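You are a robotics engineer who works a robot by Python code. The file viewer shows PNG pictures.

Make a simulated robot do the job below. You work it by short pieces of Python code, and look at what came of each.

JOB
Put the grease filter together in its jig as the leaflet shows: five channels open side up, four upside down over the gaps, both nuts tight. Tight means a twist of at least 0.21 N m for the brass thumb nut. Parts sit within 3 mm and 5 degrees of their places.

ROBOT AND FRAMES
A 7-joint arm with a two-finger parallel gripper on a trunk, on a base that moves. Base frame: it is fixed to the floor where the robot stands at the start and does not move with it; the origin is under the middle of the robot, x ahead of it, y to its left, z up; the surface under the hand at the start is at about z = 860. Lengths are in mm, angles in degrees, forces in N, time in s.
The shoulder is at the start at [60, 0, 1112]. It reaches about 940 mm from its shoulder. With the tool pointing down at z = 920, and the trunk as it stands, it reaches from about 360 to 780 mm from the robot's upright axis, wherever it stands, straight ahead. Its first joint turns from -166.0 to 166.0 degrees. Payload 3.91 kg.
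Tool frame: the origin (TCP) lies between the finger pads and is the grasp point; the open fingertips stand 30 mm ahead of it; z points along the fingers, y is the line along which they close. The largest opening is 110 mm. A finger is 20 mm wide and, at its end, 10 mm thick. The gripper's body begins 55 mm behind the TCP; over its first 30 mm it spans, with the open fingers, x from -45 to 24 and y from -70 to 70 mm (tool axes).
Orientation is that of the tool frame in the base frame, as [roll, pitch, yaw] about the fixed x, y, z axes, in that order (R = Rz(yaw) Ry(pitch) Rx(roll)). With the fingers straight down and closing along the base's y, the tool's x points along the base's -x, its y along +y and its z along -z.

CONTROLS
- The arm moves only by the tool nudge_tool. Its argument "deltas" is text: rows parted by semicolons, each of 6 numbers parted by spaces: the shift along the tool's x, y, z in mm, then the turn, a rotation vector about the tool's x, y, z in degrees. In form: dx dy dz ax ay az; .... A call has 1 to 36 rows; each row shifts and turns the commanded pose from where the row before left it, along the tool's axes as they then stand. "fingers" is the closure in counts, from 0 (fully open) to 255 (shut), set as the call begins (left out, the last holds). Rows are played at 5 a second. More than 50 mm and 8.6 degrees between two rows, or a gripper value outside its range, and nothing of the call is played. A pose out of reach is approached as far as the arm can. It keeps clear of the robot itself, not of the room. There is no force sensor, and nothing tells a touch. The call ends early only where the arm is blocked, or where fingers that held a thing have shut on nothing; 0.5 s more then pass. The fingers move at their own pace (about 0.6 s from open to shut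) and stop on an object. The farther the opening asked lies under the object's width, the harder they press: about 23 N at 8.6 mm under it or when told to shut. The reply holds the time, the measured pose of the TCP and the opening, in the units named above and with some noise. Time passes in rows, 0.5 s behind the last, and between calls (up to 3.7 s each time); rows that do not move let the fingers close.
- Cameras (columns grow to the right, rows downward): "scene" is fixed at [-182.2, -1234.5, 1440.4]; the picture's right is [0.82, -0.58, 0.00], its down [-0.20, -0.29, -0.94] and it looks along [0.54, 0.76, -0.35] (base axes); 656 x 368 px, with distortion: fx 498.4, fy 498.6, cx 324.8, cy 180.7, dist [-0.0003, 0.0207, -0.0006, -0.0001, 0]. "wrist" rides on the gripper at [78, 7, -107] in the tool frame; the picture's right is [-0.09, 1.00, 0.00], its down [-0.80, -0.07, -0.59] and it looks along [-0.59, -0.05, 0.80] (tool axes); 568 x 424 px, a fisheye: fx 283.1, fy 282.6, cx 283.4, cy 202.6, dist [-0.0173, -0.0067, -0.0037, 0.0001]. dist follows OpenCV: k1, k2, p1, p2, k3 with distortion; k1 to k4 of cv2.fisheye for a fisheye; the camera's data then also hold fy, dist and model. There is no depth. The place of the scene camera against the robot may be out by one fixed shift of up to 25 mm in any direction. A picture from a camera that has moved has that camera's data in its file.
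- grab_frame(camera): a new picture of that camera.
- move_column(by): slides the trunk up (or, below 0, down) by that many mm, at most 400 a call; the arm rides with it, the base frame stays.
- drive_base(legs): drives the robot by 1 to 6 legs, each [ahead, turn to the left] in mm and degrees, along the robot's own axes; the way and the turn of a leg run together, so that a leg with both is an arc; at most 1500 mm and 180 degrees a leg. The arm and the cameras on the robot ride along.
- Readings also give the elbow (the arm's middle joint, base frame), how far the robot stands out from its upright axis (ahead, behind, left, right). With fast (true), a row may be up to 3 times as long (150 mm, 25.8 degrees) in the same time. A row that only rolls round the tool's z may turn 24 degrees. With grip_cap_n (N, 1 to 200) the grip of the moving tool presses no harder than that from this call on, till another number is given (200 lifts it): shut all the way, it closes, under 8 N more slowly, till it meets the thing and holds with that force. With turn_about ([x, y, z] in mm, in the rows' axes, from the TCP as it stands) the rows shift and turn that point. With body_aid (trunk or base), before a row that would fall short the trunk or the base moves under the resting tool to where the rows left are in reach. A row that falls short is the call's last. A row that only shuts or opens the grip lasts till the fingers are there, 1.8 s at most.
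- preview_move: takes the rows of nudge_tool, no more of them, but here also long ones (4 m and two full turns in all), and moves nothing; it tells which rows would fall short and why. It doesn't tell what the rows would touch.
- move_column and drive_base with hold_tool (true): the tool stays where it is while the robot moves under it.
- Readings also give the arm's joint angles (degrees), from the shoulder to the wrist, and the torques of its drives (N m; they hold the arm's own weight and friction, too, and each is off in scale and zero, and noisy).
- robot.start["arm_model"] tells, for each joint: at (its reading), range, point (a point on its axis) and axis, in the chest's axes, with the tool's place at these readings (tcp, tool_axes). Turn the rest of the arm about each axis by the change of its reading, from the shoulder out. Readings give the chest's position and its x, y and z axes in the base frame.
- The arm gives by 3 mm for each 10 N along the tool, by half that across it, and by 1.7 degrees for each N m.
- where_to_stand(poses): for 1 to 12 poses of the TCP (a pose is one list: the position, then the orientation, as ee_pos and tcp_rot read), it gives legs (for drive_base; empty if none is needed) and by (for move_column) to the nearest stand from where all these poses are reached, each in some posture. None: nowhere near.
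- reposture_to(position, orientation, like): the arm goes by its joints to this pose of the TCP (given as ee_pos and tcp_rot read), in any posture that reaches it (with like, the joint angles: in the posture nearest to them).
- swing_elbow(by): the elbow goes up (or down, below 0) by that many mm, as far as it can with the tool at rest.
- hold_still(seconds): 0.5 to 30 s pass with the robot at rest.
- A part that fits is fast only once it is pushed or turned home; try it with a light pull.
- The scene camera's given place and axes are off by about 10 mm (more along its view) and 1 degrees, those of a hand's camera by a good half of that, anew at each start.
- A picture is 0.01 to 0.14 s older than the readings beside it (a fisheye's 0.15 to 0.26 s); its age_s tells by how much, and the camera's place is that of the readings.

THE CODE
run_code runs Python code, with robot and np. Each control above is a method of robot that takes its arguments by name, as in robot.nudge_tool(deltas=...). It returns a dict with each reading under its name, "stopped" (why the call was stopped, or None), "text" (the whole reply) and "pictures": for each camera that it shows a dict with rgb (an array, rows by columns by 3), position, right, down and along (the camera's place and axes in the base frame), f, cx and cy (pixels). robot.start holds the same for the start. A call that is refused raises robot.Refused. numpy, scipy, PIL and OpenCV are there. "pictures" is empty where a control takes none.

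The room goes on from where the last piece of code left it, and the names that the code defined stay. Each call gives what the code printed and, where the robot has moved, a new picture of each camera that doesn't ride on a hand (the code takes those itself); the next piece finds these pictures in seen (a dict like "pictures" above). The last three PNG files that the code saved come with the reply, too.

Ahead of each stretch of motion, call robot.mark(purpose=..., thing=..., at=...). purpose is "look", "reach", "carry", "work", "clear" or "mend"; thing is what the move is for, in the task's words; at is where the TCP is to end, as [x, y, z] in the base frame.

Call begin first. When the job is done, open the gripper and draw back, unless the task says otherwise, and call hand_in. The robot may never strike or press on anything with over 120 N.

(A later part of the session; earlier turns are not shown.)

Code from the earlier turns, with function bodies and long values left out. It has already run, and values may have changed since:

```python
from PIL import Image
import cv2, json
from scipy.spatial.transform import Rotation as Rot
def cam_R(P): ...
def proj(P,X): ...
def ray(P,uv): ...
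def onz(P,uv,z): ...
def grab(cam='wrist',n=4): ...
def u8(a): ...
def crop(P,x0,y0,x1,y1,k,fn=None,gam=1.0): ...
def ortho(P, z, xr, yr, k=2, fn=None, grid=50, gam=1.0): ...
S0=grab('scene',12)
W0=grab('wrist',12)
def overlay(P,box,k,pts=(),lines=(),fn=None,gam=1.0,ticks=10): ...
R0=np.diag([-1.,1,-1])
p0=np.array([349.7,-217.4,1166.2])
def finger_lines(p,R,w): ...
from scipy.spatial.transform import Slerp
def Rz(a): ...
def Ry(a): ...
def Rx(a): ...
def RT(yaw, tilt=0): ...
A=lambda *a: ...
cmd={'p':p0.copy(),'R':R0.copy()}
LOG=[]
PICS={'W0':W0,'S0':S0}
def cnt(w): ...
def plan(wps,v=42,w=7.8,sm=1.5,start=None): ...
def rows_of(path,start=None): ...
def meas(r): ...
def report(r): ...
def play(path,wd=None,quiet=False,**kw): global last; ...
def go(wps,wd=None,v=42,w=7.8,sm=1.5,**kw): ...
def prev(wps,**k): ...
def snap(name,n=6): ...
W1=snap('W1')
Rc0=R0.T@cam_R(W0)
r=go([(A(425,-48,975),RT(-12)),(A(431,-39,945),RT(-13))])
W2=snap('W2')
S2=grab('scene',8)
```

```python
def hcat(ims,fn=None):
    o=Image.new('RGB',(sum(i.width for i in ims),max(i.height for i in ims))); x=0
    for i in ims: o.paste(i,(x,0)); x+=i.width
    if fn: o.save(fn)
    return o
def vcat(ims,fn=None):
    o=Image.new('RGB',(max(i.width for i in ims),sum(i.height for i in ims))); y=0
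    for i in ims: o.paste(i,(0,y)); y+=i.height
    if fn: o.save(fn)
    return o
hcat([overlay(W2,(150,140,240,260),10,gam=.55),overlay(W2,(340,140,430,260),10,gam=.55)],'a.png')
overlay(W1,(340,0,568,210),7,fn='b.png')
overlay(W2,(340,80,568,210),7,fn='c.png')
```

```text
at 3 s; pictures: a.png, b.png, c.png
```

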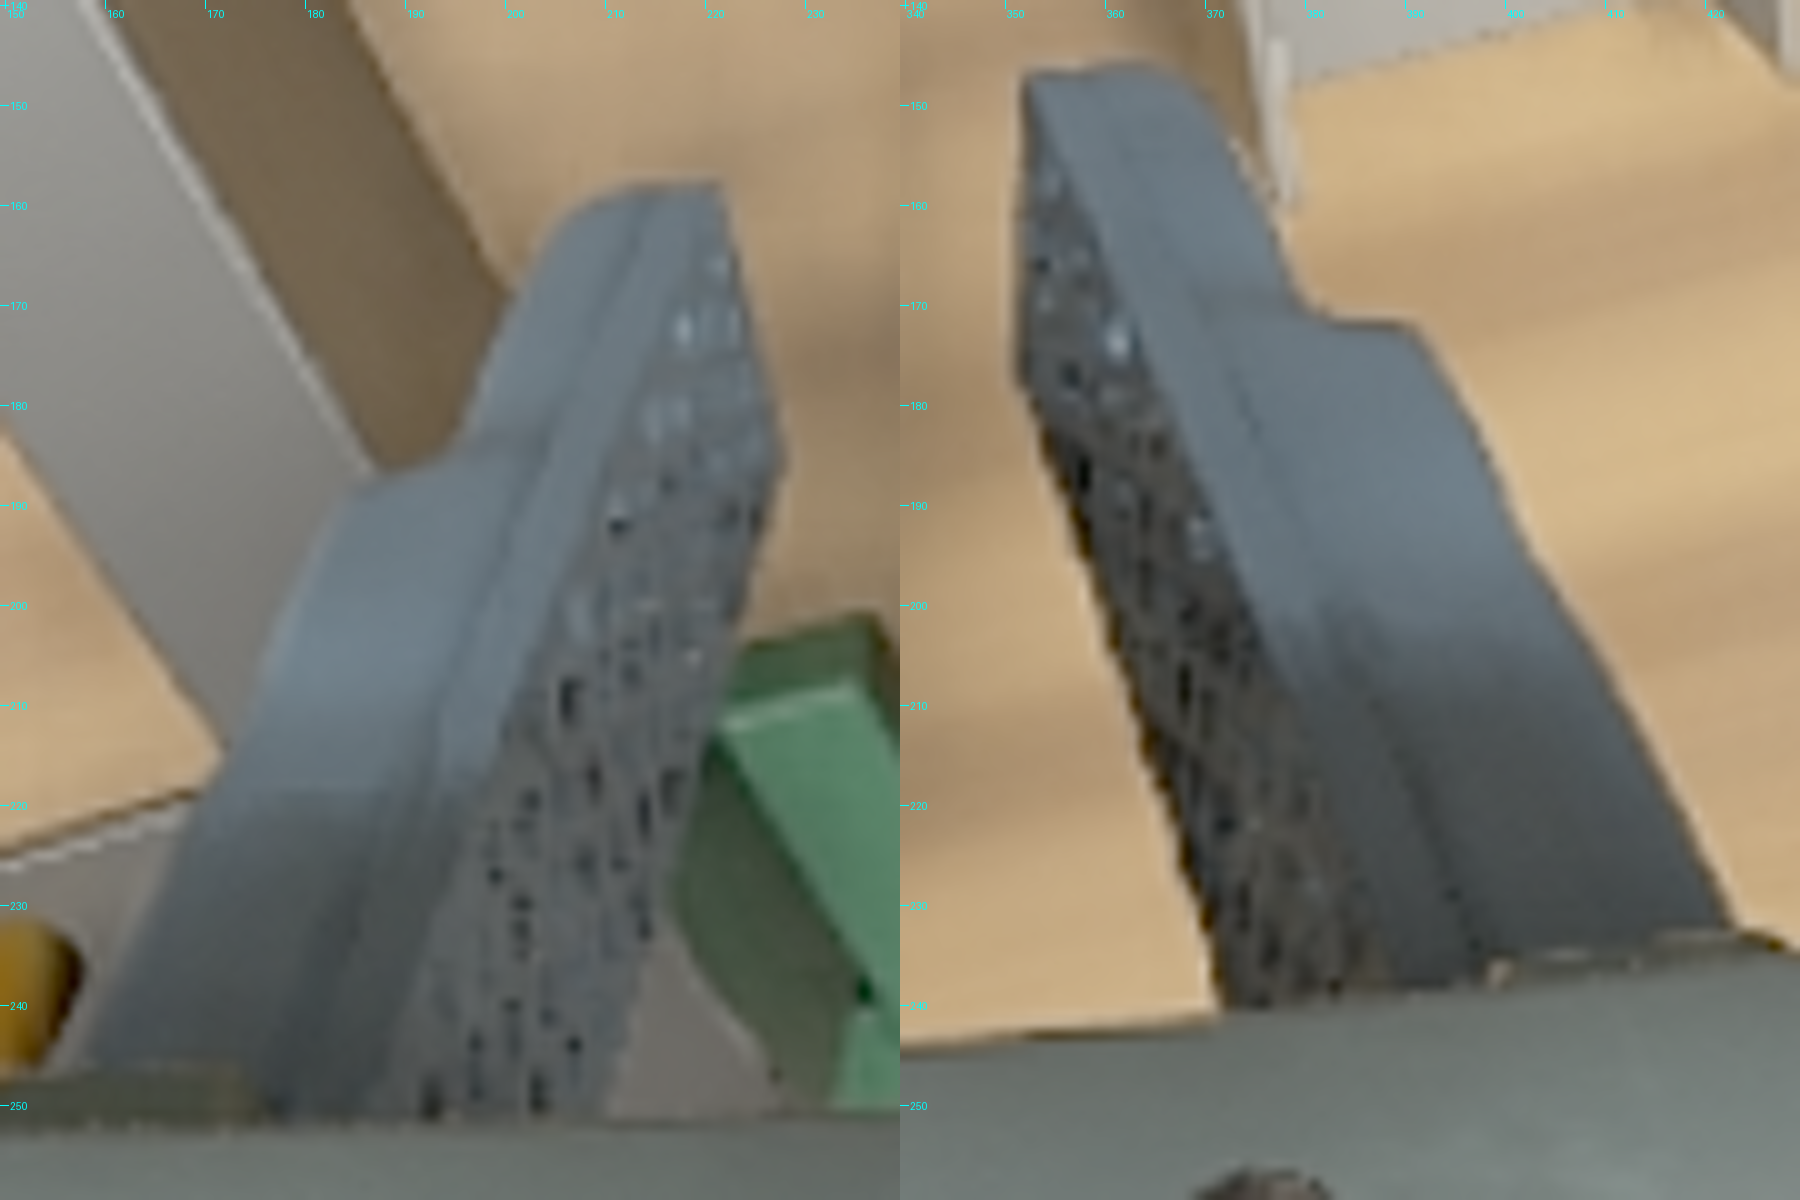

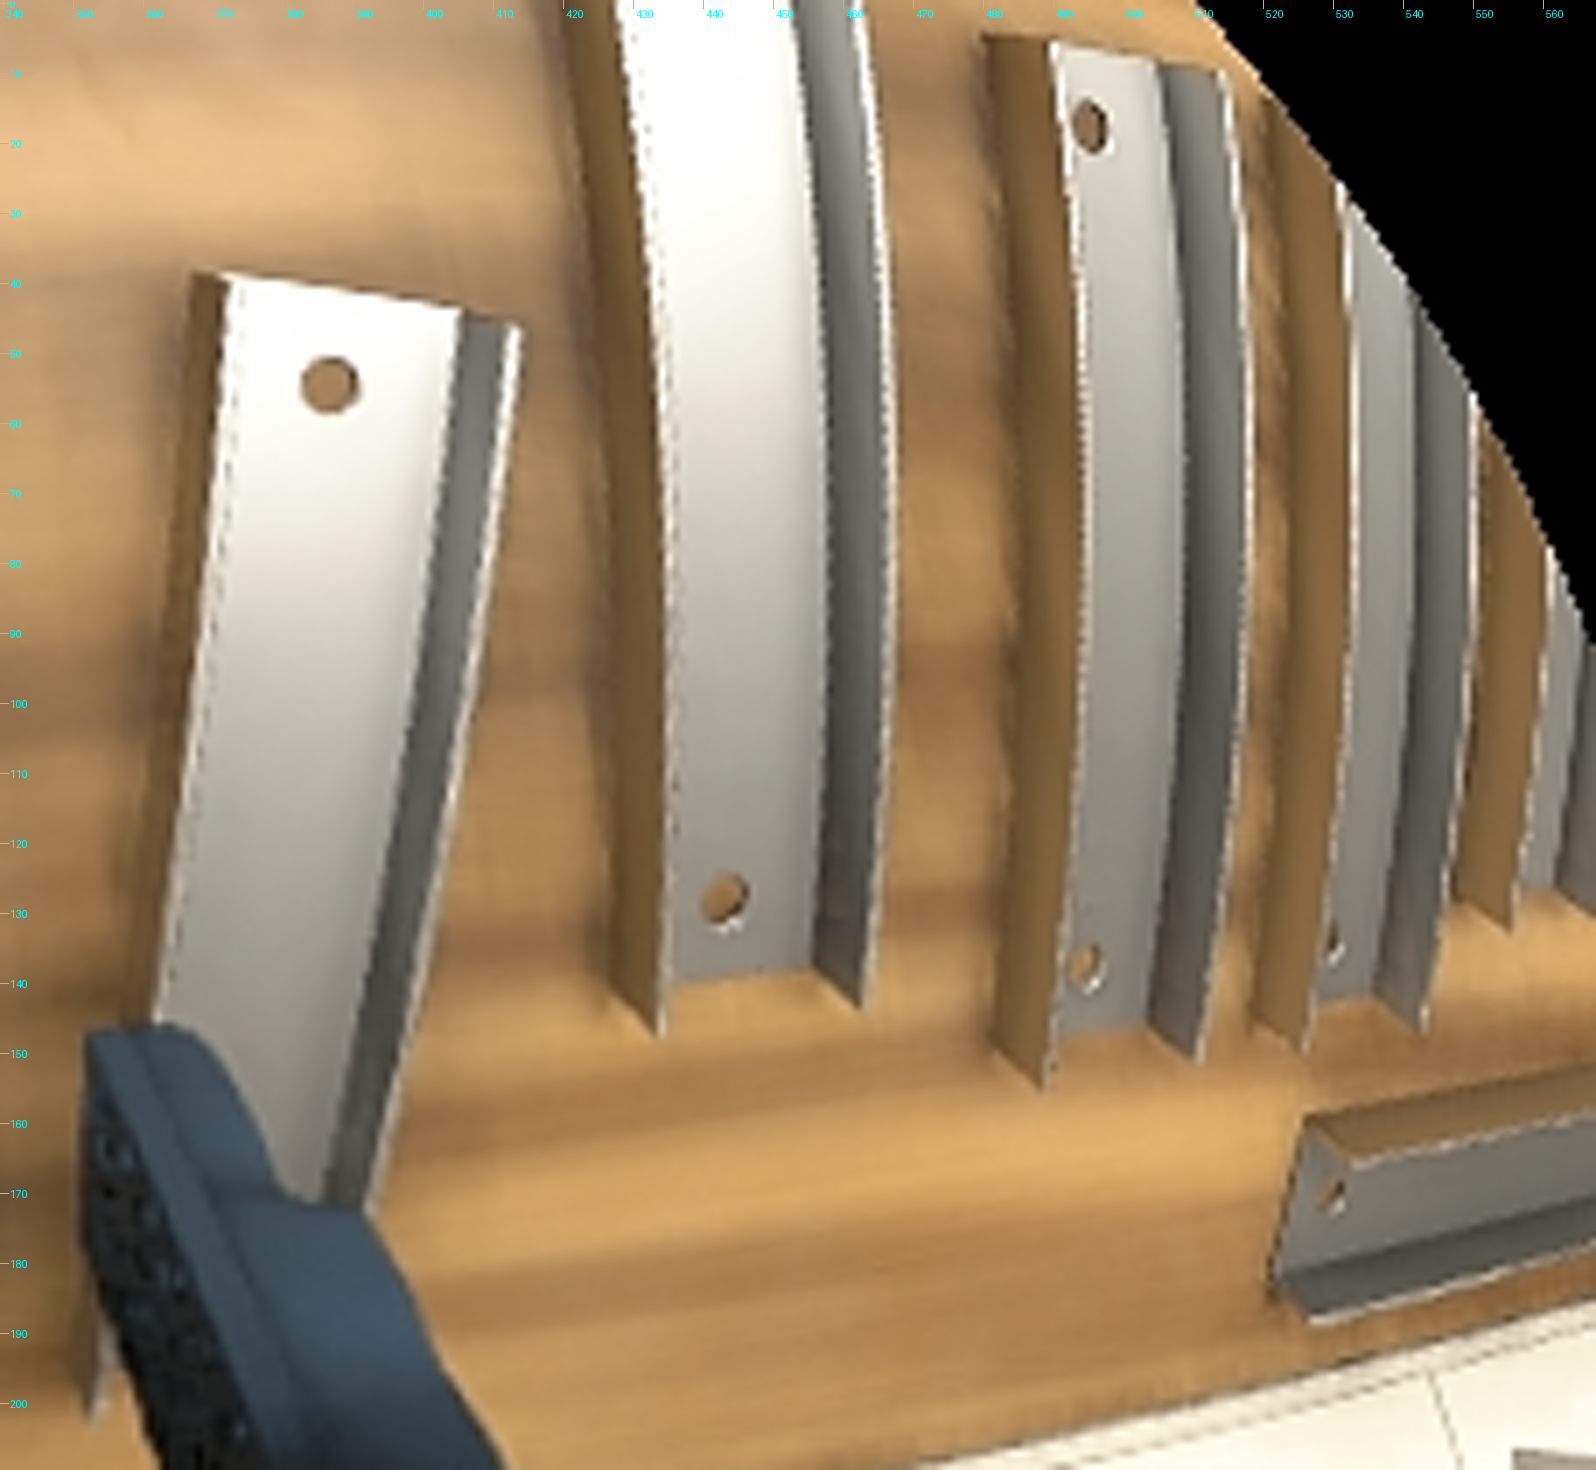

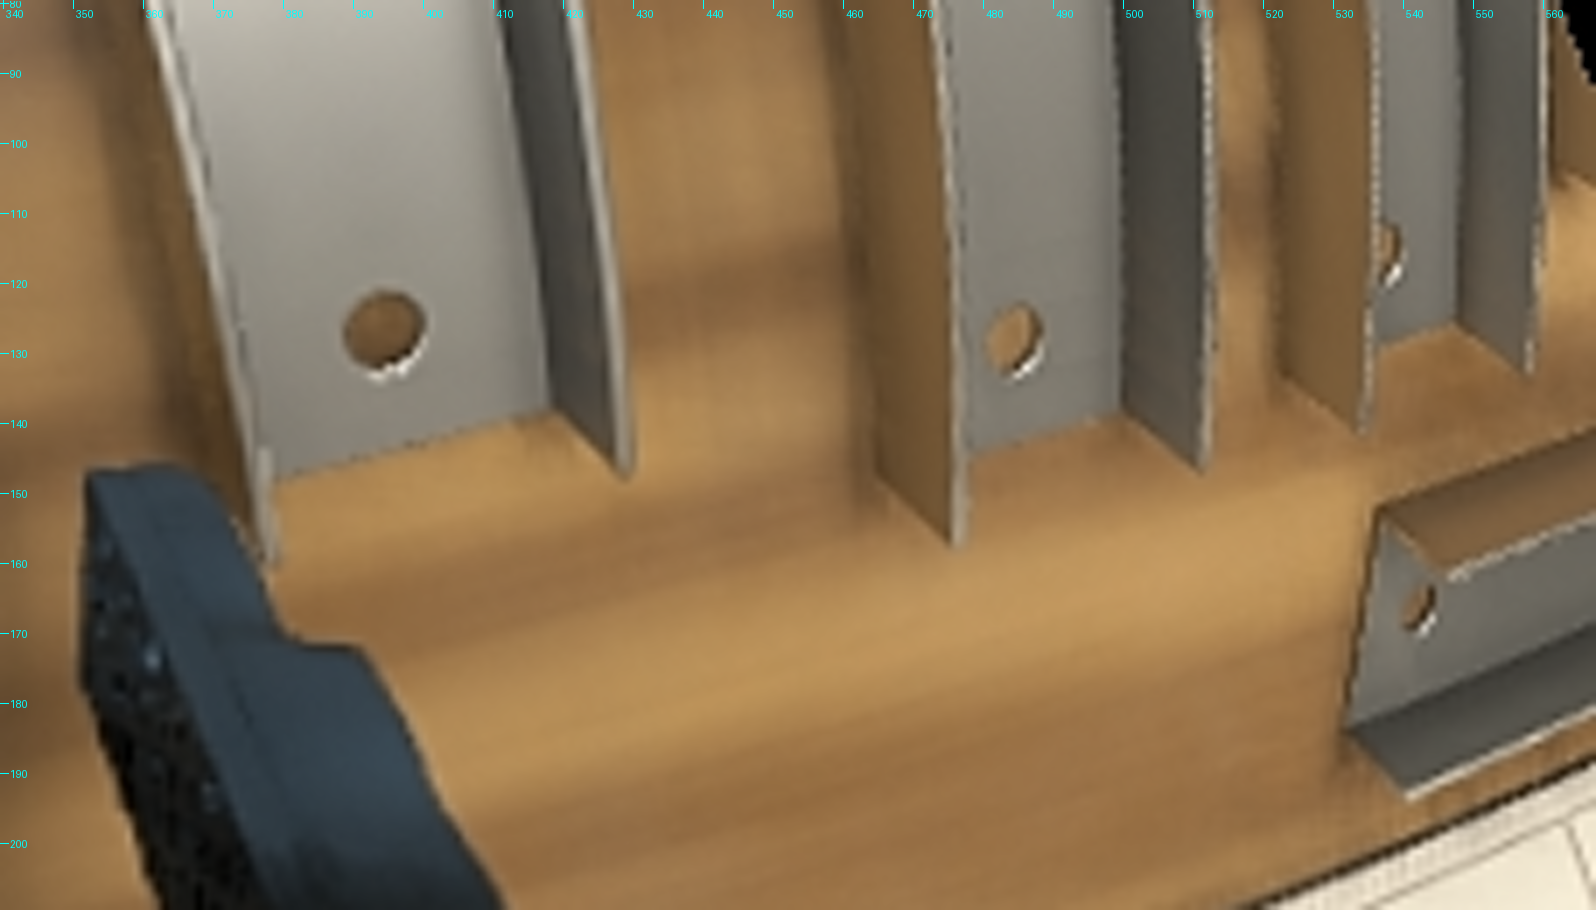

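```python
from scipy.optimize import least_squares
PAR={}; PRI={}
def par(n,v,s):
    if n not in PAR: PAR[n]=float(v)
    PRI[n]=(float(v),float(s))
tc0=A(77.7,7.2,-106.7)
for k in 'xyz': par('t'+k,0,4); par('r'+k,0,0.7); par('St'+k,0,25); par('Sr'+k,0,1.5)
for n,v,s in [('zt',860,10),('fx',410,30),('fy',-282,30),('fa',1,5),('FL',170,20),('FW',100,20),('BW',28,10),('FH',36,20),('PX',80,10),('PP',29,5),('H1',14,10),('H2',42,10),('SX',70,10),('SY',156,10),('SH',56,15),('CL',94,10),('CW',22,5),('CH',20,6),('PW',9.5,1),('PZ',30,0.3),('dW',0,0.3),('NH',20,10)]: par(n,v,s)
for i,(x,y,a) in {1:(431,-39,-13),2:(365,48,1),3:(383,133,2),4:(383,208,3),5:(355,283,2),6:(375,430,0),7:(525,317,92),8:(600,460,0),9:(670,-135,8)}.items():
    par(f'c{i}x',x,40);par(f'c{i}y',y,40);par(f'c{i}a',a,15)
for i,(x,y) in {1:(395,-497),2:(407,352)}.items(): par(f'n{i}x',x,30);par(f'n{i}y',y,30)
def rz(a):
    c,s=np.cos(np.radians(a)),np.sin(np.radians(a)); return np.array([[c,-s,0],[s,c,0],[0,0,1]])
def rv(v): return cv2.Rodrigues(np.radians(np.array(v,float)))[0]
def Fp(q,x,y,z): return A(q['fx'],q['fy'],q['zt'])+rz(q['fa'])@A(x,y,z)
def Cp(q,i,x,y,z): return A(q[f'c{i}x'],q[f'c{i}y'],q['zt'])+rz(q[f'c{i}a'])@A(x,y,z)
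def pin(s,j): return lambda q:Fp(q,s*q['PX'],(4-j)*q['PP'],q['H2'] if j%2 else q['H1'])
def fco(sx,sy,inner=0): return lambda q:Fp(q,sx*q['FW'],sy*(q['FL']-inner*q['BW']),q['FH'])
def stud(i): return lambda q:Fp(q,(-1 if i==1 else 1)*q['SX'],(1 if i==1 else -1)*q['SY'],q['SH'])
def hole(i,s): return lambda q:Cp(q,i,s*q['PX'],0,1.5)
def ftop(i,s,t): return lambda q:Cp(q,i,s*q['CL'],t*(q['CW']-.75),q['CH'])
def fbot(i,s,t): return lambda q:Cp(q,i,s*q['CL'],t*q['CW'],0)
def nut(i): return lambda q:A(q[f'n{i}x'],q[f'n{i}y'],q['zt']+q['NH'])
def regpic(n):
    P=PICS[n]
    if P['model']!='fisheye': return
    Rcam=cam_R(P)@Rc0.T
    P['bR']=Rot.from_matrix(np.array([P['tR'],P['cR'],Rcam])).mean().as_matrix()
    P['bp']=(P['tp']+P['cp']+P['position']-Rcam@tc0)/3
    for k in 'xyz': par(n+'_t'+k,0,0.4); par(n+'_r'+k,0,0.1)
def toolpose(n,q=None):
    q=q or PAR; P=PICS[n]
    if 'bp' not in P: regpic(n); q=PAR
    return P['bp']+A(*[q.get(n+'_t'+k,0) for k in 'xyz']), rv([q.get(n+'_r'+k,0) for k in 'xyz'])@P['bR']
def camT(P,q=None):
    q=q or PAR; Q=dict(P); R=rv([q['r'+k] for k in 'xyz'])@Rc0
    Q['position']=tc0+A(*[q['t'+k] for k in 'xyz']); Q['right'],Q['down'],Q['along']=R.T; return Q
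def camS(P,q=None):
    q=q or PAR; Q=dict(P); R=rv([q['Sr'+k] for k in 'xyz'])@cam_R(S0)
    Q['position']=S0['position']+A(*[q['St'+k] for k in 'xyz']); Q['right'],Q['down'],Q['along']=R.T; return Q
def cam(n,q=None):
    if n=='T': return camT(W0,q)
    P=PICS[n]
    if P['model']!='fisheye': return camS(P,q)
    p,R=toolpose(n,q); Q=camT(P,q); Q['position']=p+R@Q['position']
    for k in ('right','down','along'): Q[k]=R@Q[k]
    return Q
OBS=[]
def add(n,org,k,items,s=0.5):
    if n!='T' and 'bp' not in PICS[n]: regpic(n)
    for it in items:
        f,(x,y)=it[:2]; OBS.append((n,f,A(x/k+org[0]-.5,y/k+org[1]-.5),it[2] if len(it)>2 else s))
def tip(sx,sy,w): return lambda q:A(sx*q['PW'],sy*(w+q['dW'])/2,q['PZ'])
add('T',(150,140),10,[(tip(1,-1,72),(722,180)),(tip(-1,-1,72),(788,465),1)])
add('T',(250,140),10,[(tip(1,1,72),(1020,70)),(tip(-1,1,72),(1010,372),1)])
add('T',(100,120),5,[(tip(1,-1,110),(459,211))])
add('T',(370,20),8,[(tip(1,1,110),(117,1008)),(tip(-1,1,110),(94,1243),1)])
add('W0',(110,20),7,[(fco(-1,1),(1737,160)),(fco(-1,1,1),(1602,162)),(fco(1,1),(1747,1070),1),(fco(-1,-1),(85,437)),(stud(1),(1698,313)),(stud(2),(337,1133),1),
 (pin(-1,0),(1440,272)),(pin(-1,1),(1297,299)),(pin(-1,2),(1151,298)),(pin(-1,3),(995,335)),(pin(-1,4),(866,341)),(pin(-1,5),(706,382)),(pin(-1,6),(600,390)),(pin(-1,7),(443,439)),(pin(-1,8),(359,449)),(nut(1),(69,786))])
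add('W1',(20,0),6,[(fco(-1,1),(1605,84)),(fco(-1,1,1),(1420,124)),(fco(1,1),(1829,1223)),(fco(-1,-1),(64,758)),(fco(1,-1),(462,1443)),(stud(1),(1552,292)),(stud(2),(408,1402),1),
 (pin(-1,0),(1274,308)),(pin(-1,1),(1063,383)),(pin(-1,2),(945,414)),(pin(-1,3),(742,503)),(pin(-1,4),(669,526)),(pin(-1,5),(490,620)),(pin(-1,6),(449,633)),(pin(-1,7),(291,725)),(pin(-1,8),(275,729)),(nut(1),(160,1070)),(pin(1,0),(1513,1126),1),(pin(1,6),(776,1262),1),(pin(1,8),(596,1301),1)])
add('W2',(0,0),5,[(fco(-1,1),(518,142)),(fco(-1,1,1),(386,250)),(stud(1),(447,399)),(pin(-1,0),(390,450)),(pin(-1,1),(212,587)),(pin(-1,2),(217,608),1),(pin(-1,3),(83,732)),(pin(1,0),(660,1235),1),(pin(1,2),(506,1276),1),
 (hole(1,-1),(1350,170),.3),(hole(1,1),(1482,1109),.3),(ftop(1,-1,-1),(1151,95)),(ftop(1,-1,1),(1502,41)),(ftop(1,1,1),(1609,1222),1),(ftop(1,1,-1),(1380,1240),1)])
add('W0',(370,20),8,[(hole(1,-1),(330,453)),(ftop(1,-1,1),(475,428)),(ftop(1,-1,-1),(278,366)),(fbot(1,-1,-1),(244,358)),(ftop(1,1,-1),(53,1241)),
 (hole(2,-1),(632,152)),(hole(2,1),(575,879)),(ftop(2,-1,1),(764,111)),(fbot(2,-1,-1),(538,71)),(ftop(2,1,-1),(517,971)),(ftop(2,1,1),(681,968)),
 (hole(3,-1),(932,299)),(hole(3,1),(862,964)),(ftop(3,-1,1),(1049,260)),(fbot(3,-1,-1),(858,223)),(ftop(3,1,-1),(817,1054)),(ftop(3,1,1),(947,1047)),
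 (ftop(4,-1,1),(1253,317)),(fbot(4,-1,-1),(1089,274)),(ftop(4,1,-1),(1042,1056)),(ftop(4,1,1),(1152,1047)),
 (fbot(5,-1,-1),(1289,238)),(ftop(5,-1,-1),(1340,254)),(ftop(5,1,-1),(1242,968)),(ftop(5,1,1),(1333,968)),(nut(2),(1459,834)),
 (ftop(6,1,-1),(1509,1056)),(fbot(6,1,-1),(1474,1023),1),(hole(7,-1),(1073,1190)),(hole(7,1),(1404,1163)),(ftop(7,-1,-1),(1048,1294)),(ftop(7,1,-1),(1441,1251),1),(ftop(8,-1,1),(1558,1160),1)])
add('W1',(340,0),7,[(hole(1,-1),(330,385),.3),(ftop(1,-1,1),(516,326)),(ftop(1,-1,-1),(233,274)),(fbot(1,-1,-1),(192,271)),(ftop(1,1,-1),(93,1424)),
 (hole(2,1),(725,901)),(ftop(2,1,-1),(661,1039)),(ftop(2,1,1),(865,1010)),(hole(3,-1),(1091,126)),(hole(3,1),(1086,967)),(ftop(3,1,-1),(1047,1090)),(ftop(3,1,1),(1200,1064)),(ftop(3,-1,1),(1223,72)),(fbot(3,-1,-1),(984,33)),
 (ftop(4,1,-1),(1307,1054)),(ftop(4,1,1),(1425,1034)),(ftop(5,1,-1),(1512,933)),(hole(7,-1),(1331,1195)),(ftop(7,-1,-1),(1310,1324))])
add('W2',(340,80),7,[(hole(2,1),(385,334),.3),(ftop(2,1,1),(626,478)),(hole(3,1),(1015,341)),(ftop(3,1,-1),(958,549)),(ftop(3,1,1),(1204,473)),(ftop(4,1,-1),(1364,436)),(ftop(4,1,1),(1529,376)),(hole(7,-1),(1419,609)),(ftop(7,-1,-1),(1404,798)),(ftop(7,-1,1),(1447,578))])
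add('S0',(205,170),6,[(fco(-1,1),(108,263)),(fco(-1,-1),(548,590)),(fco(1,-1),(984,425)),(fco(1,1),(492,152)),(stud(1),(178,220)),(stud(2),(906,390)),(pin(1,1),(563,207)),(pin(1,3),(636,252)),(pin(1,5),(715,298)),(pin(1,7),(800,348)),(pin(-1,1),(248,303)),(pin(-1,3),(317,354)),(pin(-1,5),(391,407)),(pin(-1,7),(470,464)),(nut(1),(813,603))],s=0.8)
def solve(show=True):
    used={o[0] for o in OBS}
    names=[n for n in PAR if '_' not in n or n.split('_')[0] in used]
    groups={n:[o for o in OBS if o[0]==n] for n in sorted(used)}
    mu=A(*[PRI[n][0] for n in names]); sg=A(*[PRI[n][1] for n in names])
    def res(x):
        q=dict(PAR); q.update(zip(names,x)); out=[]
        for n,g in groups.items():
            e=((proj(cam(n,q),np.array([o[1](q) for o in g]))-np.array([o[2] for o in g]))/np.array([o[3] for o in g])[:,None]).ravel()
            out.append(np.sign(e)*np.sqrt(8*(np.sqrt(1+e*e/4)-1)))
        return np.r_[np.concatenate(out),(x-mu)/sg]
    x=A(*[PAR[n] for n in names])
    for it in range(12):
        r0=res(x); J=np.stack([(res(x+1e-3*np.eye(len(x))[i])-r0)/1e-3 for i in range(len(x))],1)
        dx=-np.linalg.lstsq(J,r0,rcond=None)[0]; a=1
        while (res(x+a*dx)**2).sum()>(r0**2).sum() and a>1e-3: a/=2
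        if (res(x+.5*a*dx)**2).sum()<(res(x+a*dx)**2).sum(): a/=2
        x=x+a*dx
        if np.abs(dx).max()<0.01: break
    PAR.update(zip(names,x)); sd=np.sqrt(np.diag(np.linalg.inv(J.T@J)))
    if show:
        print(' '.join(f'{n}={v:.2f}({s:.2f})' for n,v,s in zip(names,x,sd) if '_' not in n))
        for n,g in groups.items():
            e=proj(cam(n),np.array([o[1](PAR) for o in g]))-np.array([o[2] for o in g])
            print(n,'rms %.2f'%np.sqrt((e**2).mean()),[(i,np.round(v,1).tolist()) for i,v in enumerate(e) if np.abs(v).max()>1.2],[round(PAR.get(n+'_'+k,0),2) for k in ('tx','ty','tz','rx','ry','rz')])
np.set_printoptions(suppress=True,precision=2,legacy='1.25')
solve()
```

```text
tx=1.08(0.53) rx=0.61(0.10) Stx=-5.05(8.27) Srx=-0.54(0.31) ty=-0.15(0.39) ry=-0.60(0.14) Sty=-5.39(5.80) Sry=0.62(0.39) tz=-1.50(0.69) rz=0.77(0.15) Stz=5.48(8.27) Srz=-1.29(0.32) zt=857.85(1.01) fx=409.72(0.85) fy=-290.26(0.56) fa=0.60(0.16) FL=172.97(0.46) FW=102.67(0.34) BW=26.74(0.37) FH=31.46(0.69) PX=79.88(0.24) PP=28.87(0.09) H1=15.46(0.78) H2=37.58(0.77) SX=74.68(0.38) SY=159.42(0.50) SH=49.44(0.78) CL=94.76(0.27) CW=21.67(0.13) CH=18.51(0.30) PW=9.71(0.22) PZ=30.01(0.30) dW=0.03(0.29) NH=17.04(1.46) c1x=437.50(0.63) c1y=-42.83(0.40) c1a=-11.44(0.18) c2x=371.00(0.64) c2y=40.63(0.61) c2a=0.10(0.27) c3x=391.14(0.79) c3y=125.35(0.77) c3a=2.03(0.27) c4x=390.65(0.96) c4y=199.25(1.10) c4a=3.00(0.40) c5x=365.92(1.17) c5y=271.64(1.38) c5a=1.67(0.53) c6x=388.52(5.14) c6y=426.27(20.98) c6a=-0.42(12.65) c7x=533.01(1.42) c7y=305.51(1.48) c7a=91.84(0.44) c8x=614.86(4.75) c8y=443.70(21.64) c8a=3.27(12.71) c9x=670.00(40.00) c9y=-135.00(40.00) c9a=8.00(15.00) n1x=393.54(1.48) n1y=-508.64(1.64) n2x=416.74(1.82) n2y=344.26(3.35)
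S0 rms 0.27 [] [0, 0, 0, 0, 0, 0]
T rms 0.29 [] [0, 0, 0, 0, 0, 0]
W0 rms 0.30 [(5, [-0.7, 1.5])] [0.41, 0.18, 0.0, -0.07, -0.07, -0.04]
W1 rms 0.37 [(18, [-1.0, 1.5])] [-0.26, -0.38, 0.16, -0.02, -0.03, -0.04]
W2 rms 7.08 [(7, [39.1, -8.6]), (8, [29.4, -6.2])] [-0.16, 0.21, -0.16, 0.11, 0.07, 0.03]
at 3 s; pictures: none, as the robot has not moved
```

```python
idx=[i for i,o in enumerate(OBS) if o[0]=='W2']
for k,j in ((7,2),(8,4)):
    o=OBS[idx[k]]; OBS[idx[k]]=(o[0],pin(1,j),o[2],o[3])
solve()
q=PAR
def still(n=1): return [(cmd['p'].copy(),cmd['R'].copy())]*n
g=Cp(q,1,0,0,34.5)
robot.mark(purpose='reach',thing='first channel',at=g.tolist())
go([(g+A(0,0,25),RT(q['c1a'])),(g,RT(q['c1a']),18)])
W3=snap('W3')
play(still(1),wd=0)
W4=snap('W4')
vcat([overlay(W3,(100,0,468,260),3,ticks=20),overlay(W4,(100,0,468,260),3,ticks=20)],'a.png')
```

```text
tx=1.71(0.52) rx=0.58(0.10) Stx=-3.38(8.27) Srx=-0.54(0.31) ty=-0.30(0.39) ry=-0.85(0.14) Sty=-8.02(5.80) Sry=0.61(0.39) tz=-1.20(0.69) rz=0.70(0.15) Stz=5.95(8.28) Srz=-1.18(0.32) zt=858.24(1.01) fx=410.62(0.84) fy=-290.37(0.56) fa=0.72(0.16) FL=173.18(0.46) FW=102.82(0.33) BW=26.70(0.37) FH=30.70(0.68) PX=79.97(0.23) PP=28.92(0.09) H1=13.87(0.74) H2=36.71(0.76) SX=74.88(0.38) SY=159.68(0.50) SH=48.85(0.78) CL=94.82(0.27) CW=21.64(0.13) CH=18.47(0.30) PW=9.73(0.22) PZ=30.01(0.30) dW=0.04(0.29) NH=16.16(1.46) c1x=438.00(0.62) c1y=-42.85(0.40) c1a=-11.36(0.18) c2x=371.21(0.64) c2y=40.38(0.60) c2a=0.28(0.27) c3x=391.29(0.79) c3y=125.09(0.76) c3a=2.25(0.26) c4x=390.66(0.97) c4y=198.98(1.10) c4a=3.22(0.40) c5x=365.77(1.17) c5y=271.23(1.38) c5a=1.96(0.53) c6x=388.21(5.12) c6y=426.42(20.99) c6a=-0.39(12.65) c7x=533.09(1.42) c7y=306.02(1.47) c7a=91.96(0.44) c8x=614.63(4.77) c8y=444.09(21.64) c8a=3.18(12.71) c9x=670.00(40.00) c9y=-135.00(40.00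) c9a=8.00(15.00) n1x=394.78(1.48) n1y=-509.11(1.64) n2x=416.79(1.83) n2y=345.24(3.35)
S0 rms 0.28 [] [0, 0, 0, 0, 0, 0]
T rms 0.27 [] [0, 0, 0, 0, 0, 0]
W0 rms 0.31 [(5, [-0.6, 1.6])] [0.24, 0.13, -0.02, -0.09, -0.0, -0.03]
W1 rms 0.30 [] [-0.18, -0.35, 0.02, 0.0, -0.0, -0.03]
W2 rms 0.29 [] [-0.07, 0.23, 0.0, 0.08, -0.03, 0.03]
t 4.4 pos [437.5 -40.8 891.3] err [-0.5  2.1 -1.4] roterr [0.02 0.1  0.06] w 72.0 stop None
   q [6.8, 31.6, 0.6, 129.5, -1.1, 19.0, 5.9] tau [-0.23, -16.54, -0.49, -3.01, 0.01, -0.09, 0.07] elbow [289.9, -26.3, 1412.9] chest z 1111.6
t 5.4 pos [437.4 -40.7 891.2] err [-0.6  2.2 -1.5] roterr [0.02 0.1  0.16] w 44.5 stop None
   q [6.7, 31.6, 0.5, 129.5, -1.1, 19.0, 6.0] tau [0.17, -16.48, 0.07, -3.46, 0.05, -0.04, 0.03] elbow [289.9, -26.3, 1412.9] chest z 1111.6
at 5 s; pictures: scene, a.png
```

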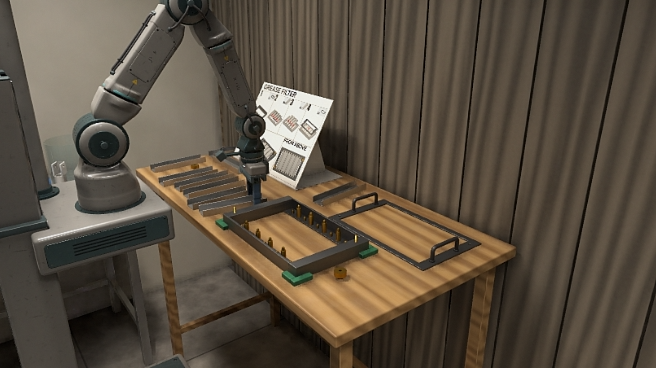

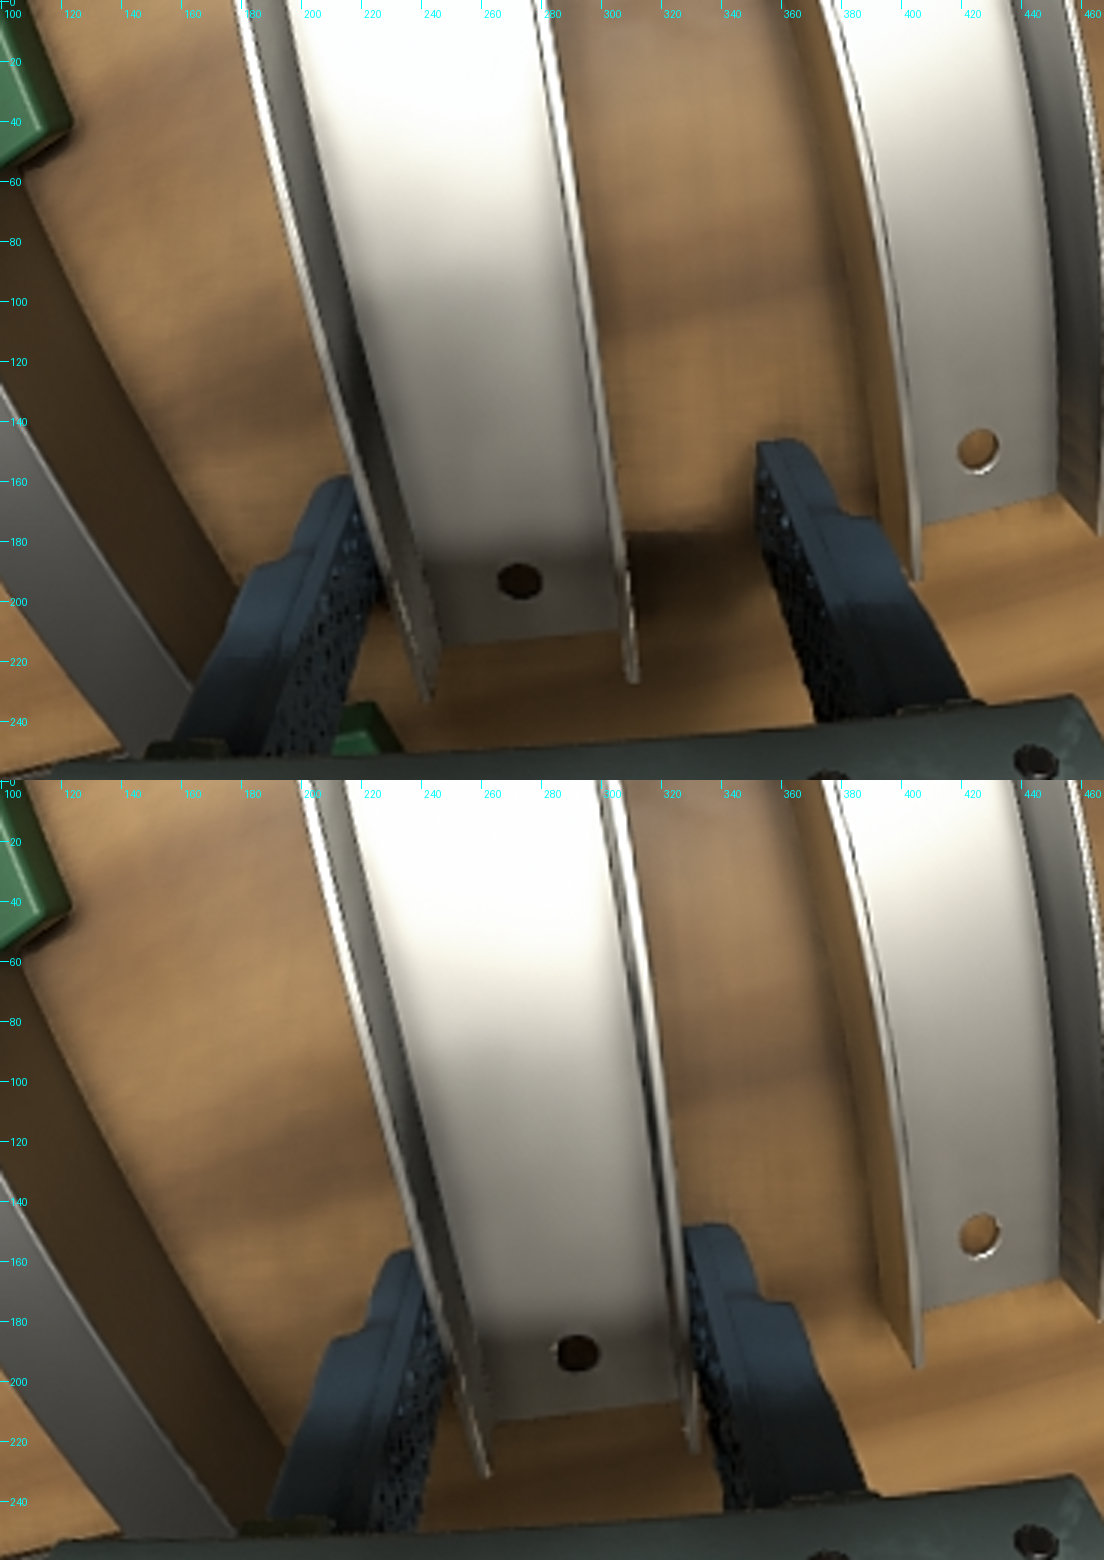

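```python
S4=grab('scene',8)
vcat([overlay(S2,(130,130,500,295),4,ticks=20),overlay(S4,(130,130,500,295),4,ticks=20)],'a.png')
for n in ('W3','W4'):
    P=PICS[n]; Rcam=cam_R(P)@Rc0.T; print(P['position']-Rcam@tc0-P['cp'])
def chan_lines(f,q=None):
    q=q or PAR; L,Wd,H=q['CL'],q['CW'],q['CH']; out=[]
    for t in (-1,1): out.append([f(-L,t*Wd,0),f(-L,t*Wd,H),f(L,t*Wd,H),f(L,t*Wd,0),f(-L,t*Wd,0)])
    for s in (-1,1):
        out.append([f(s*L,-Wd,0),f(s*L,Wd,0)])
        out.append([f(s*q['PX']+4.7*np.cos(a),4.7*np.sin(a),.75) for a in np.linspace(0,2*np.pi,13)])
    return out
def CL_(i): return chan_lines(lambda x,y,z:Cp(PAR,i,x,y,z))
overlay(cam('W4'),(0,0,568,280),3,lines=CL_(1)+CL_(2)+CL_(3),pts=[stud(1)(PAR)]+[pin(s,j)(PAR) for s in (-1,1) for j in range(9)],fn='b.png',ticks=20)
print(onz(cam('W3'),(272.5,192.8),859.7),onz(cam('W4'),(292,190.5),859.7))
prev([(cmd['p']+cmd['R']@A(66,0,0),cmd['R'])])
```

```text
[-0.27  1.85 -1.36]
[-0.27  1.91 -1.46]
[453.74 -55.92 859.7 ] [455.43 -44.05 859.7 ]
4 every row is in reach
at 5 s; pictures: scene, a.png, b.png
```

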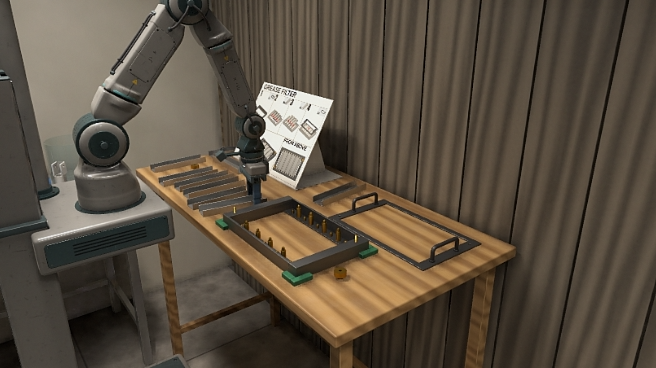

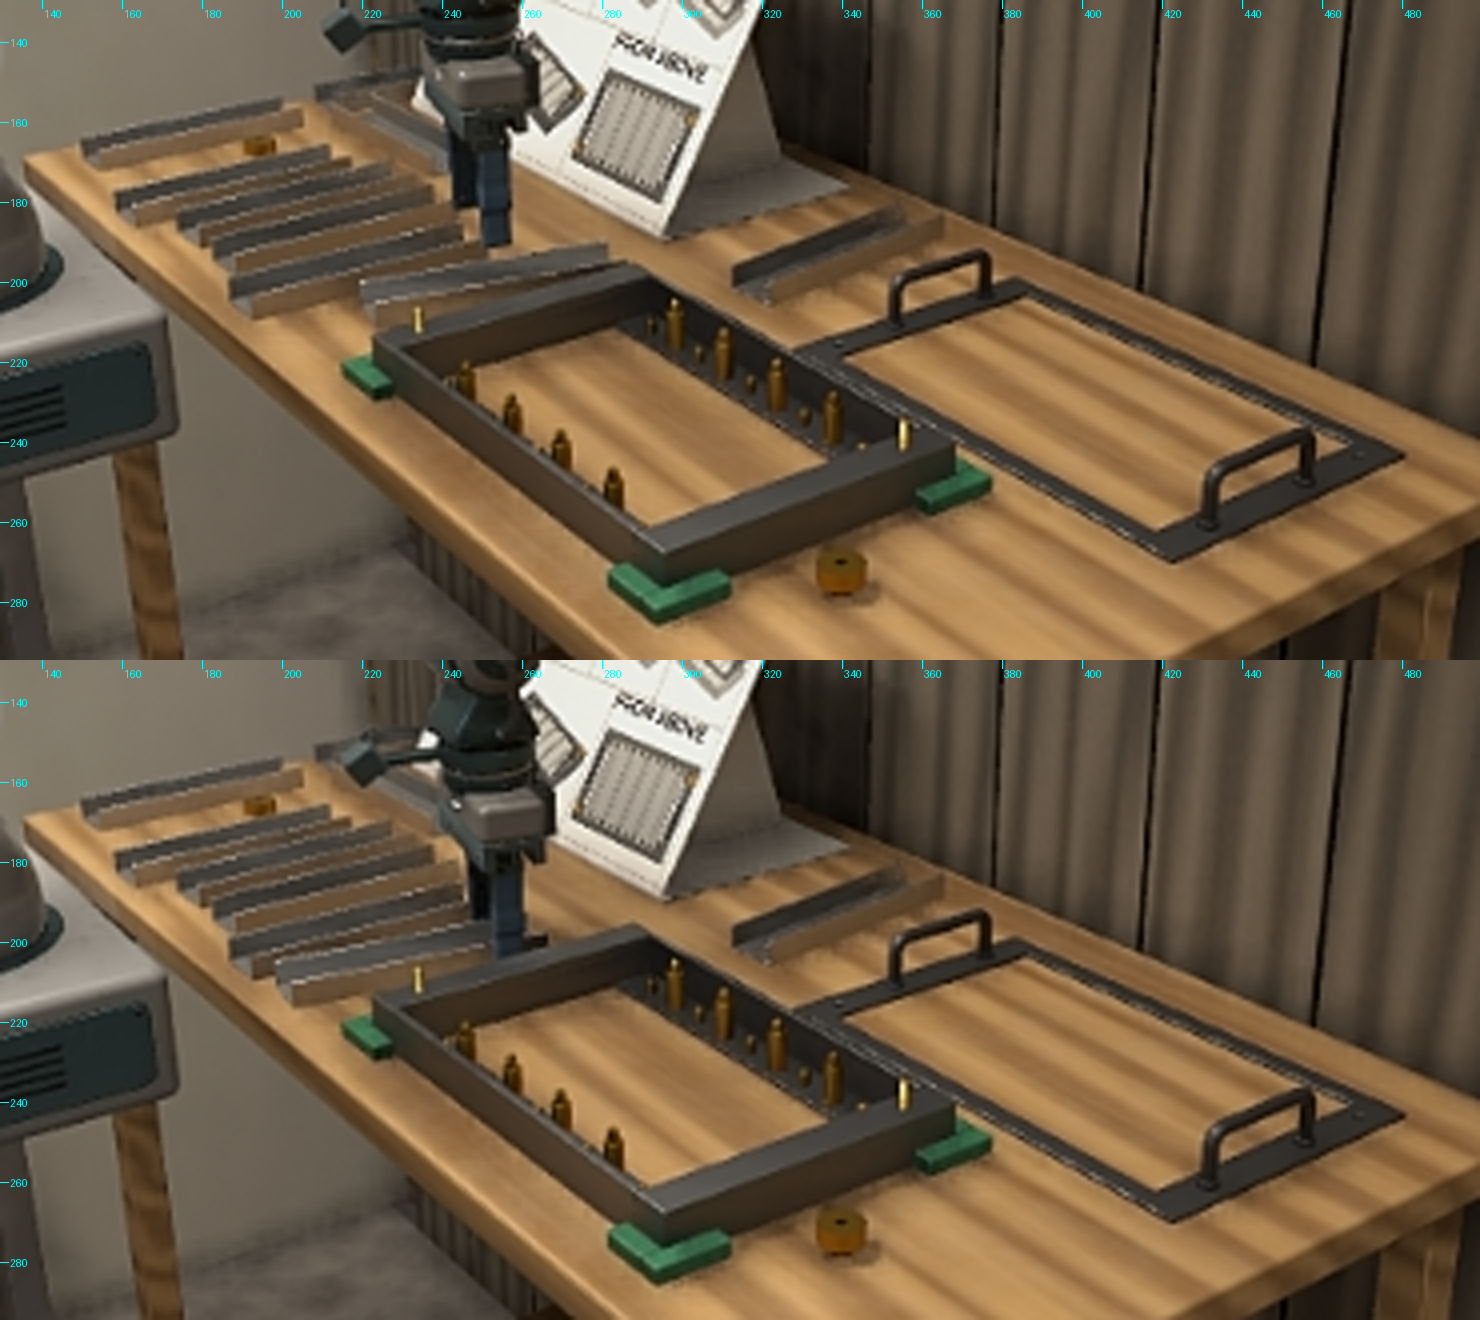

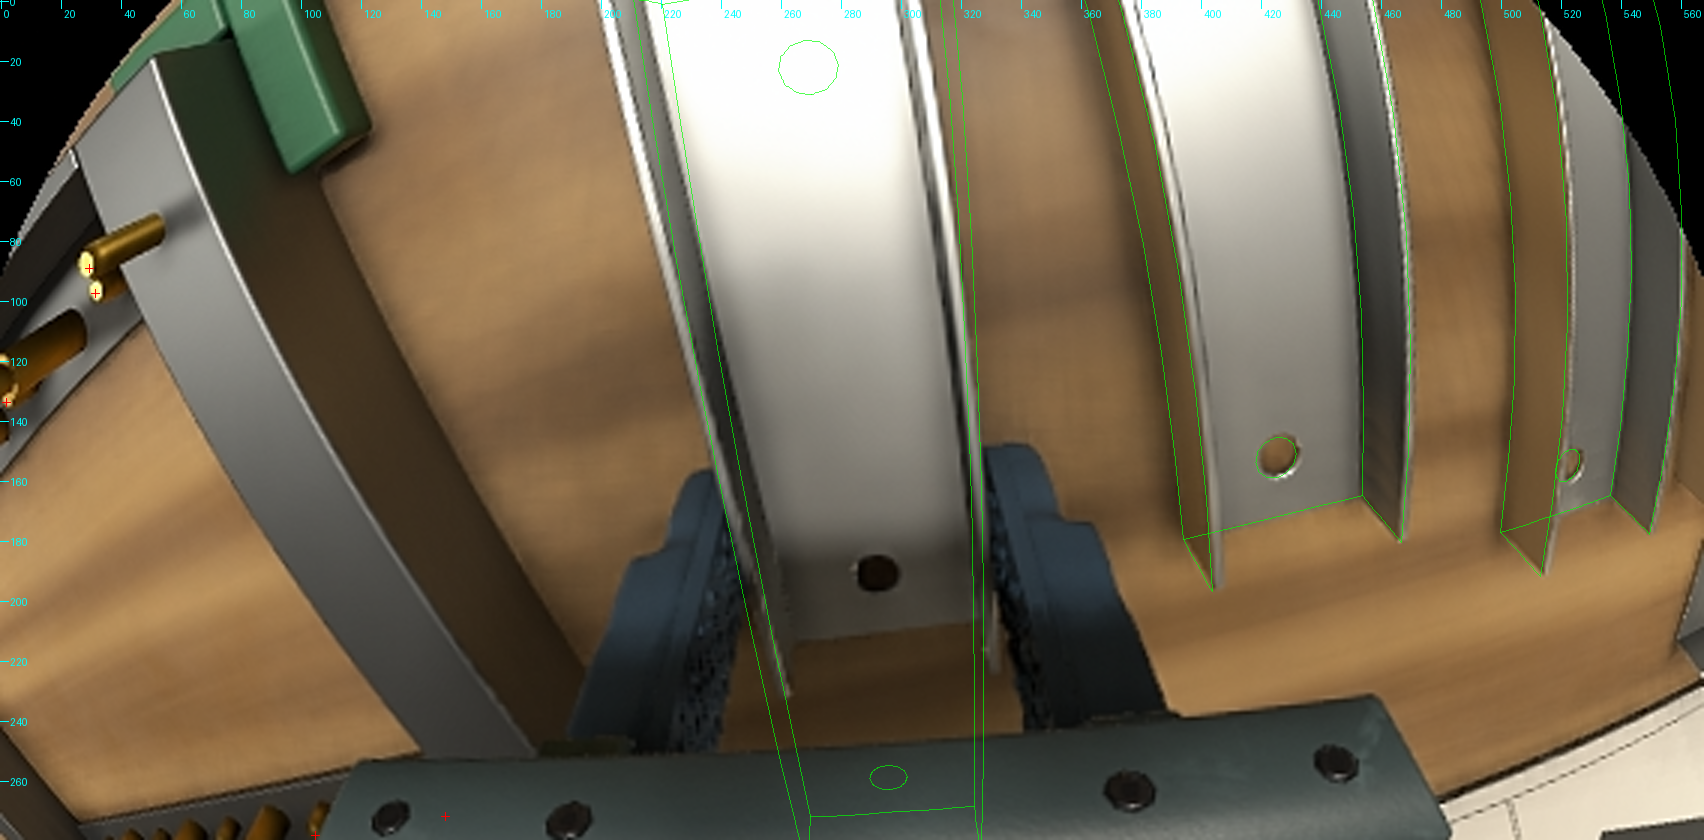

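```python
from scipy.ndimage import map_coordinates, gaussian_filter1d
def samp(img,uv): return map_coordinates(img,[uv[...,1],uv[...,0]],order=1,mode='nearest')
def handmask(w):
    C=cam('T'); m=np.zeros((424,568),np.uint8)
    for s in (-1,1):
        for z0,z1,t in ((8,30,10.5),(-55,10,17)):
            pts=[(x,s*y,z) for x in (-10,10.5) for y in (w/2,w/2+t) for z in (z0,z1)]
            cv2.fillConvexPoly(m,cv2.convexHull(np.round(proj(C,pts)).astype(np.int32)),1)
    cv2.fillPoly(m,[np.array([(110,250),(280,247),(470,227),(490,275),(515,360),(480,424),(100,424),(72,370)])],1)
    m[W0['rgb'].max(2)<4]=1; m[:2]=1; m[:,:2]=1; m[:,-2:]=1
    return cv2.dilate(m,np.ones((5,5),np.uint8))>0
def edge_meas(C,img,X,D,rng,mask,thr):
    # X: 3d points on an edge, D=(tangent, direction towards the side where img is HIGH)
    uv=proj(C,X); t=proj(C,X+.2*D[0])-uv; t/=np.linalg.norm(t,axis=1)[:,None]; n=np.c_[-t[:,1],t[:,0]]
    n*=np.sign(((proj(C,X+.2*D[1])-uv)*n).sum(1))[:,None]
    s=np.arange(-rng-1,rng+1.01,.1); pr=samp(img,uv[:,None]+n[:,None]*s[None,:,None])
    g=gaussian_filter1d(pr,6,axis=1,order=1)[:,10:-10]*10; k=g.argmax(1); st=g.max(1)
    m=uv+n*s[10:-10][k][:,None]
    ok=(st>thr)&(k>0)&(k<g.shape[1]-1)&(m[:,0]>2)&(m[:,0]<img.shape[1]-3)&(m[:,1]>2)&(m[:,1]<img.shape[0]-3)
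    if mask is not None: ok&=samp(mask.astype(float),m)<.01
    return m,n,ok
HR=4.9
def fit_chan(C,p,R,w,free=(0,1,5),flip=False,rngs=(8,4,2,2),holes=(-1,1),xs=None,fn=None,box=(100,0,468,260),show=True):
    # pose of a channel (origin: middle of web's outer face, z to the open side)
    rgb=C['rgb']; img=rgb[...,2]-0.35*rgb[...,0]; mask=handmask(w); q=PAR
    xs=np.linspace(-90,90,46) if xs is None else xs; p=np.array(p,float); R=R.copy()
    for rng in rngs:
        cl=R.T@(C['position']-p); X=[];T=[];N=[];K=[]
        for t in (-1,1):
            near=q['CH'] if cl[2]>0 else 0; far=q['CH']-near
            z=far if t*cl[1]>q['CW'] and cl[2]<0 else near
            for x in xs: X.append((x,t*q['CW'],z));T.append((1,0,0));N.append((0,-t,0));K.append(0)
        for s in holes:
            for a in np.linspace(0,2*np.pi,24,endpoint=False):
                c,sn=np.cos(a),np.sin(a); X.append((s*q['PX']+HR*c,HR*sn,1.2 if cl[2]>0 else .3));T.append((-sn,c,0));N.append((c,sn,0));K.append(1)
        X,T,N,K=map(np.array,(X,T,N,K))
        m,n,ok=edge_meas(C,img,p+X@R.T,(T@R.T,N@R.T),rng,mask,4)
        def pose(v):
            d=np.zeros(6); d[list(free)]=v; return p+R@d[:3],R@rv(d[3:])
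        def res(v):
            a,B=pose(v); return ((proj(C,a+X[ok]@B.T)-m[ok])*n[ok]).sum(1)
        so=least_squares(res,np.zeros(len(free)),loss='soft_l1' if rng>3 else 'cauchy',f_scale=.5,diff_step=None,x_scale=1.0,jac='3-point'); p,R=pose(so.x)
    e=so.fun
    if show: print('fit',p,Rot.from_matrix(R).as_euler('xyz',degrees=True),'n',[(int((K[ok]==k).sum()),round(float(np.mean(e[K[ok]==k])),2),round(float(np.std(e[K[ok]==k])),2)) for k in (0,1) if (K[ok]==k).any()])
    if fn: overlay(C,box,4,lines=chan_lines(lambda x,y,z:p+R@A(x,y,z)),fn=fn,ticks=20)
    return p,R
yawof=lambda R:np.degrees(np.arctan2(R[1,0],R[0,0]))
fit_chan(cam('W2'),Cp(PAR,1,0,0,0),rz(PAR['c1a']),72,fn='a.png')
pc,Rc=fit_chan(cam('W4'),A(455.4,-44,PAR['zt'])-rz(-8)@A(80,0,0),rz(-8),44.5,fn='b.png')
```

```text
fit [438.09 -42.75 858.24] [  0.     0.   -11.23] n [(90, 0.0, 0.37), (48, 0.38, 0.29)]
fit [376.54 -33.53 858.24] [ 0.   0.  -7.9] n [(38, -0.11, 0.21), (22, 0.56, 0.45)]
at 5 s; pictures: a.png, b.png
```

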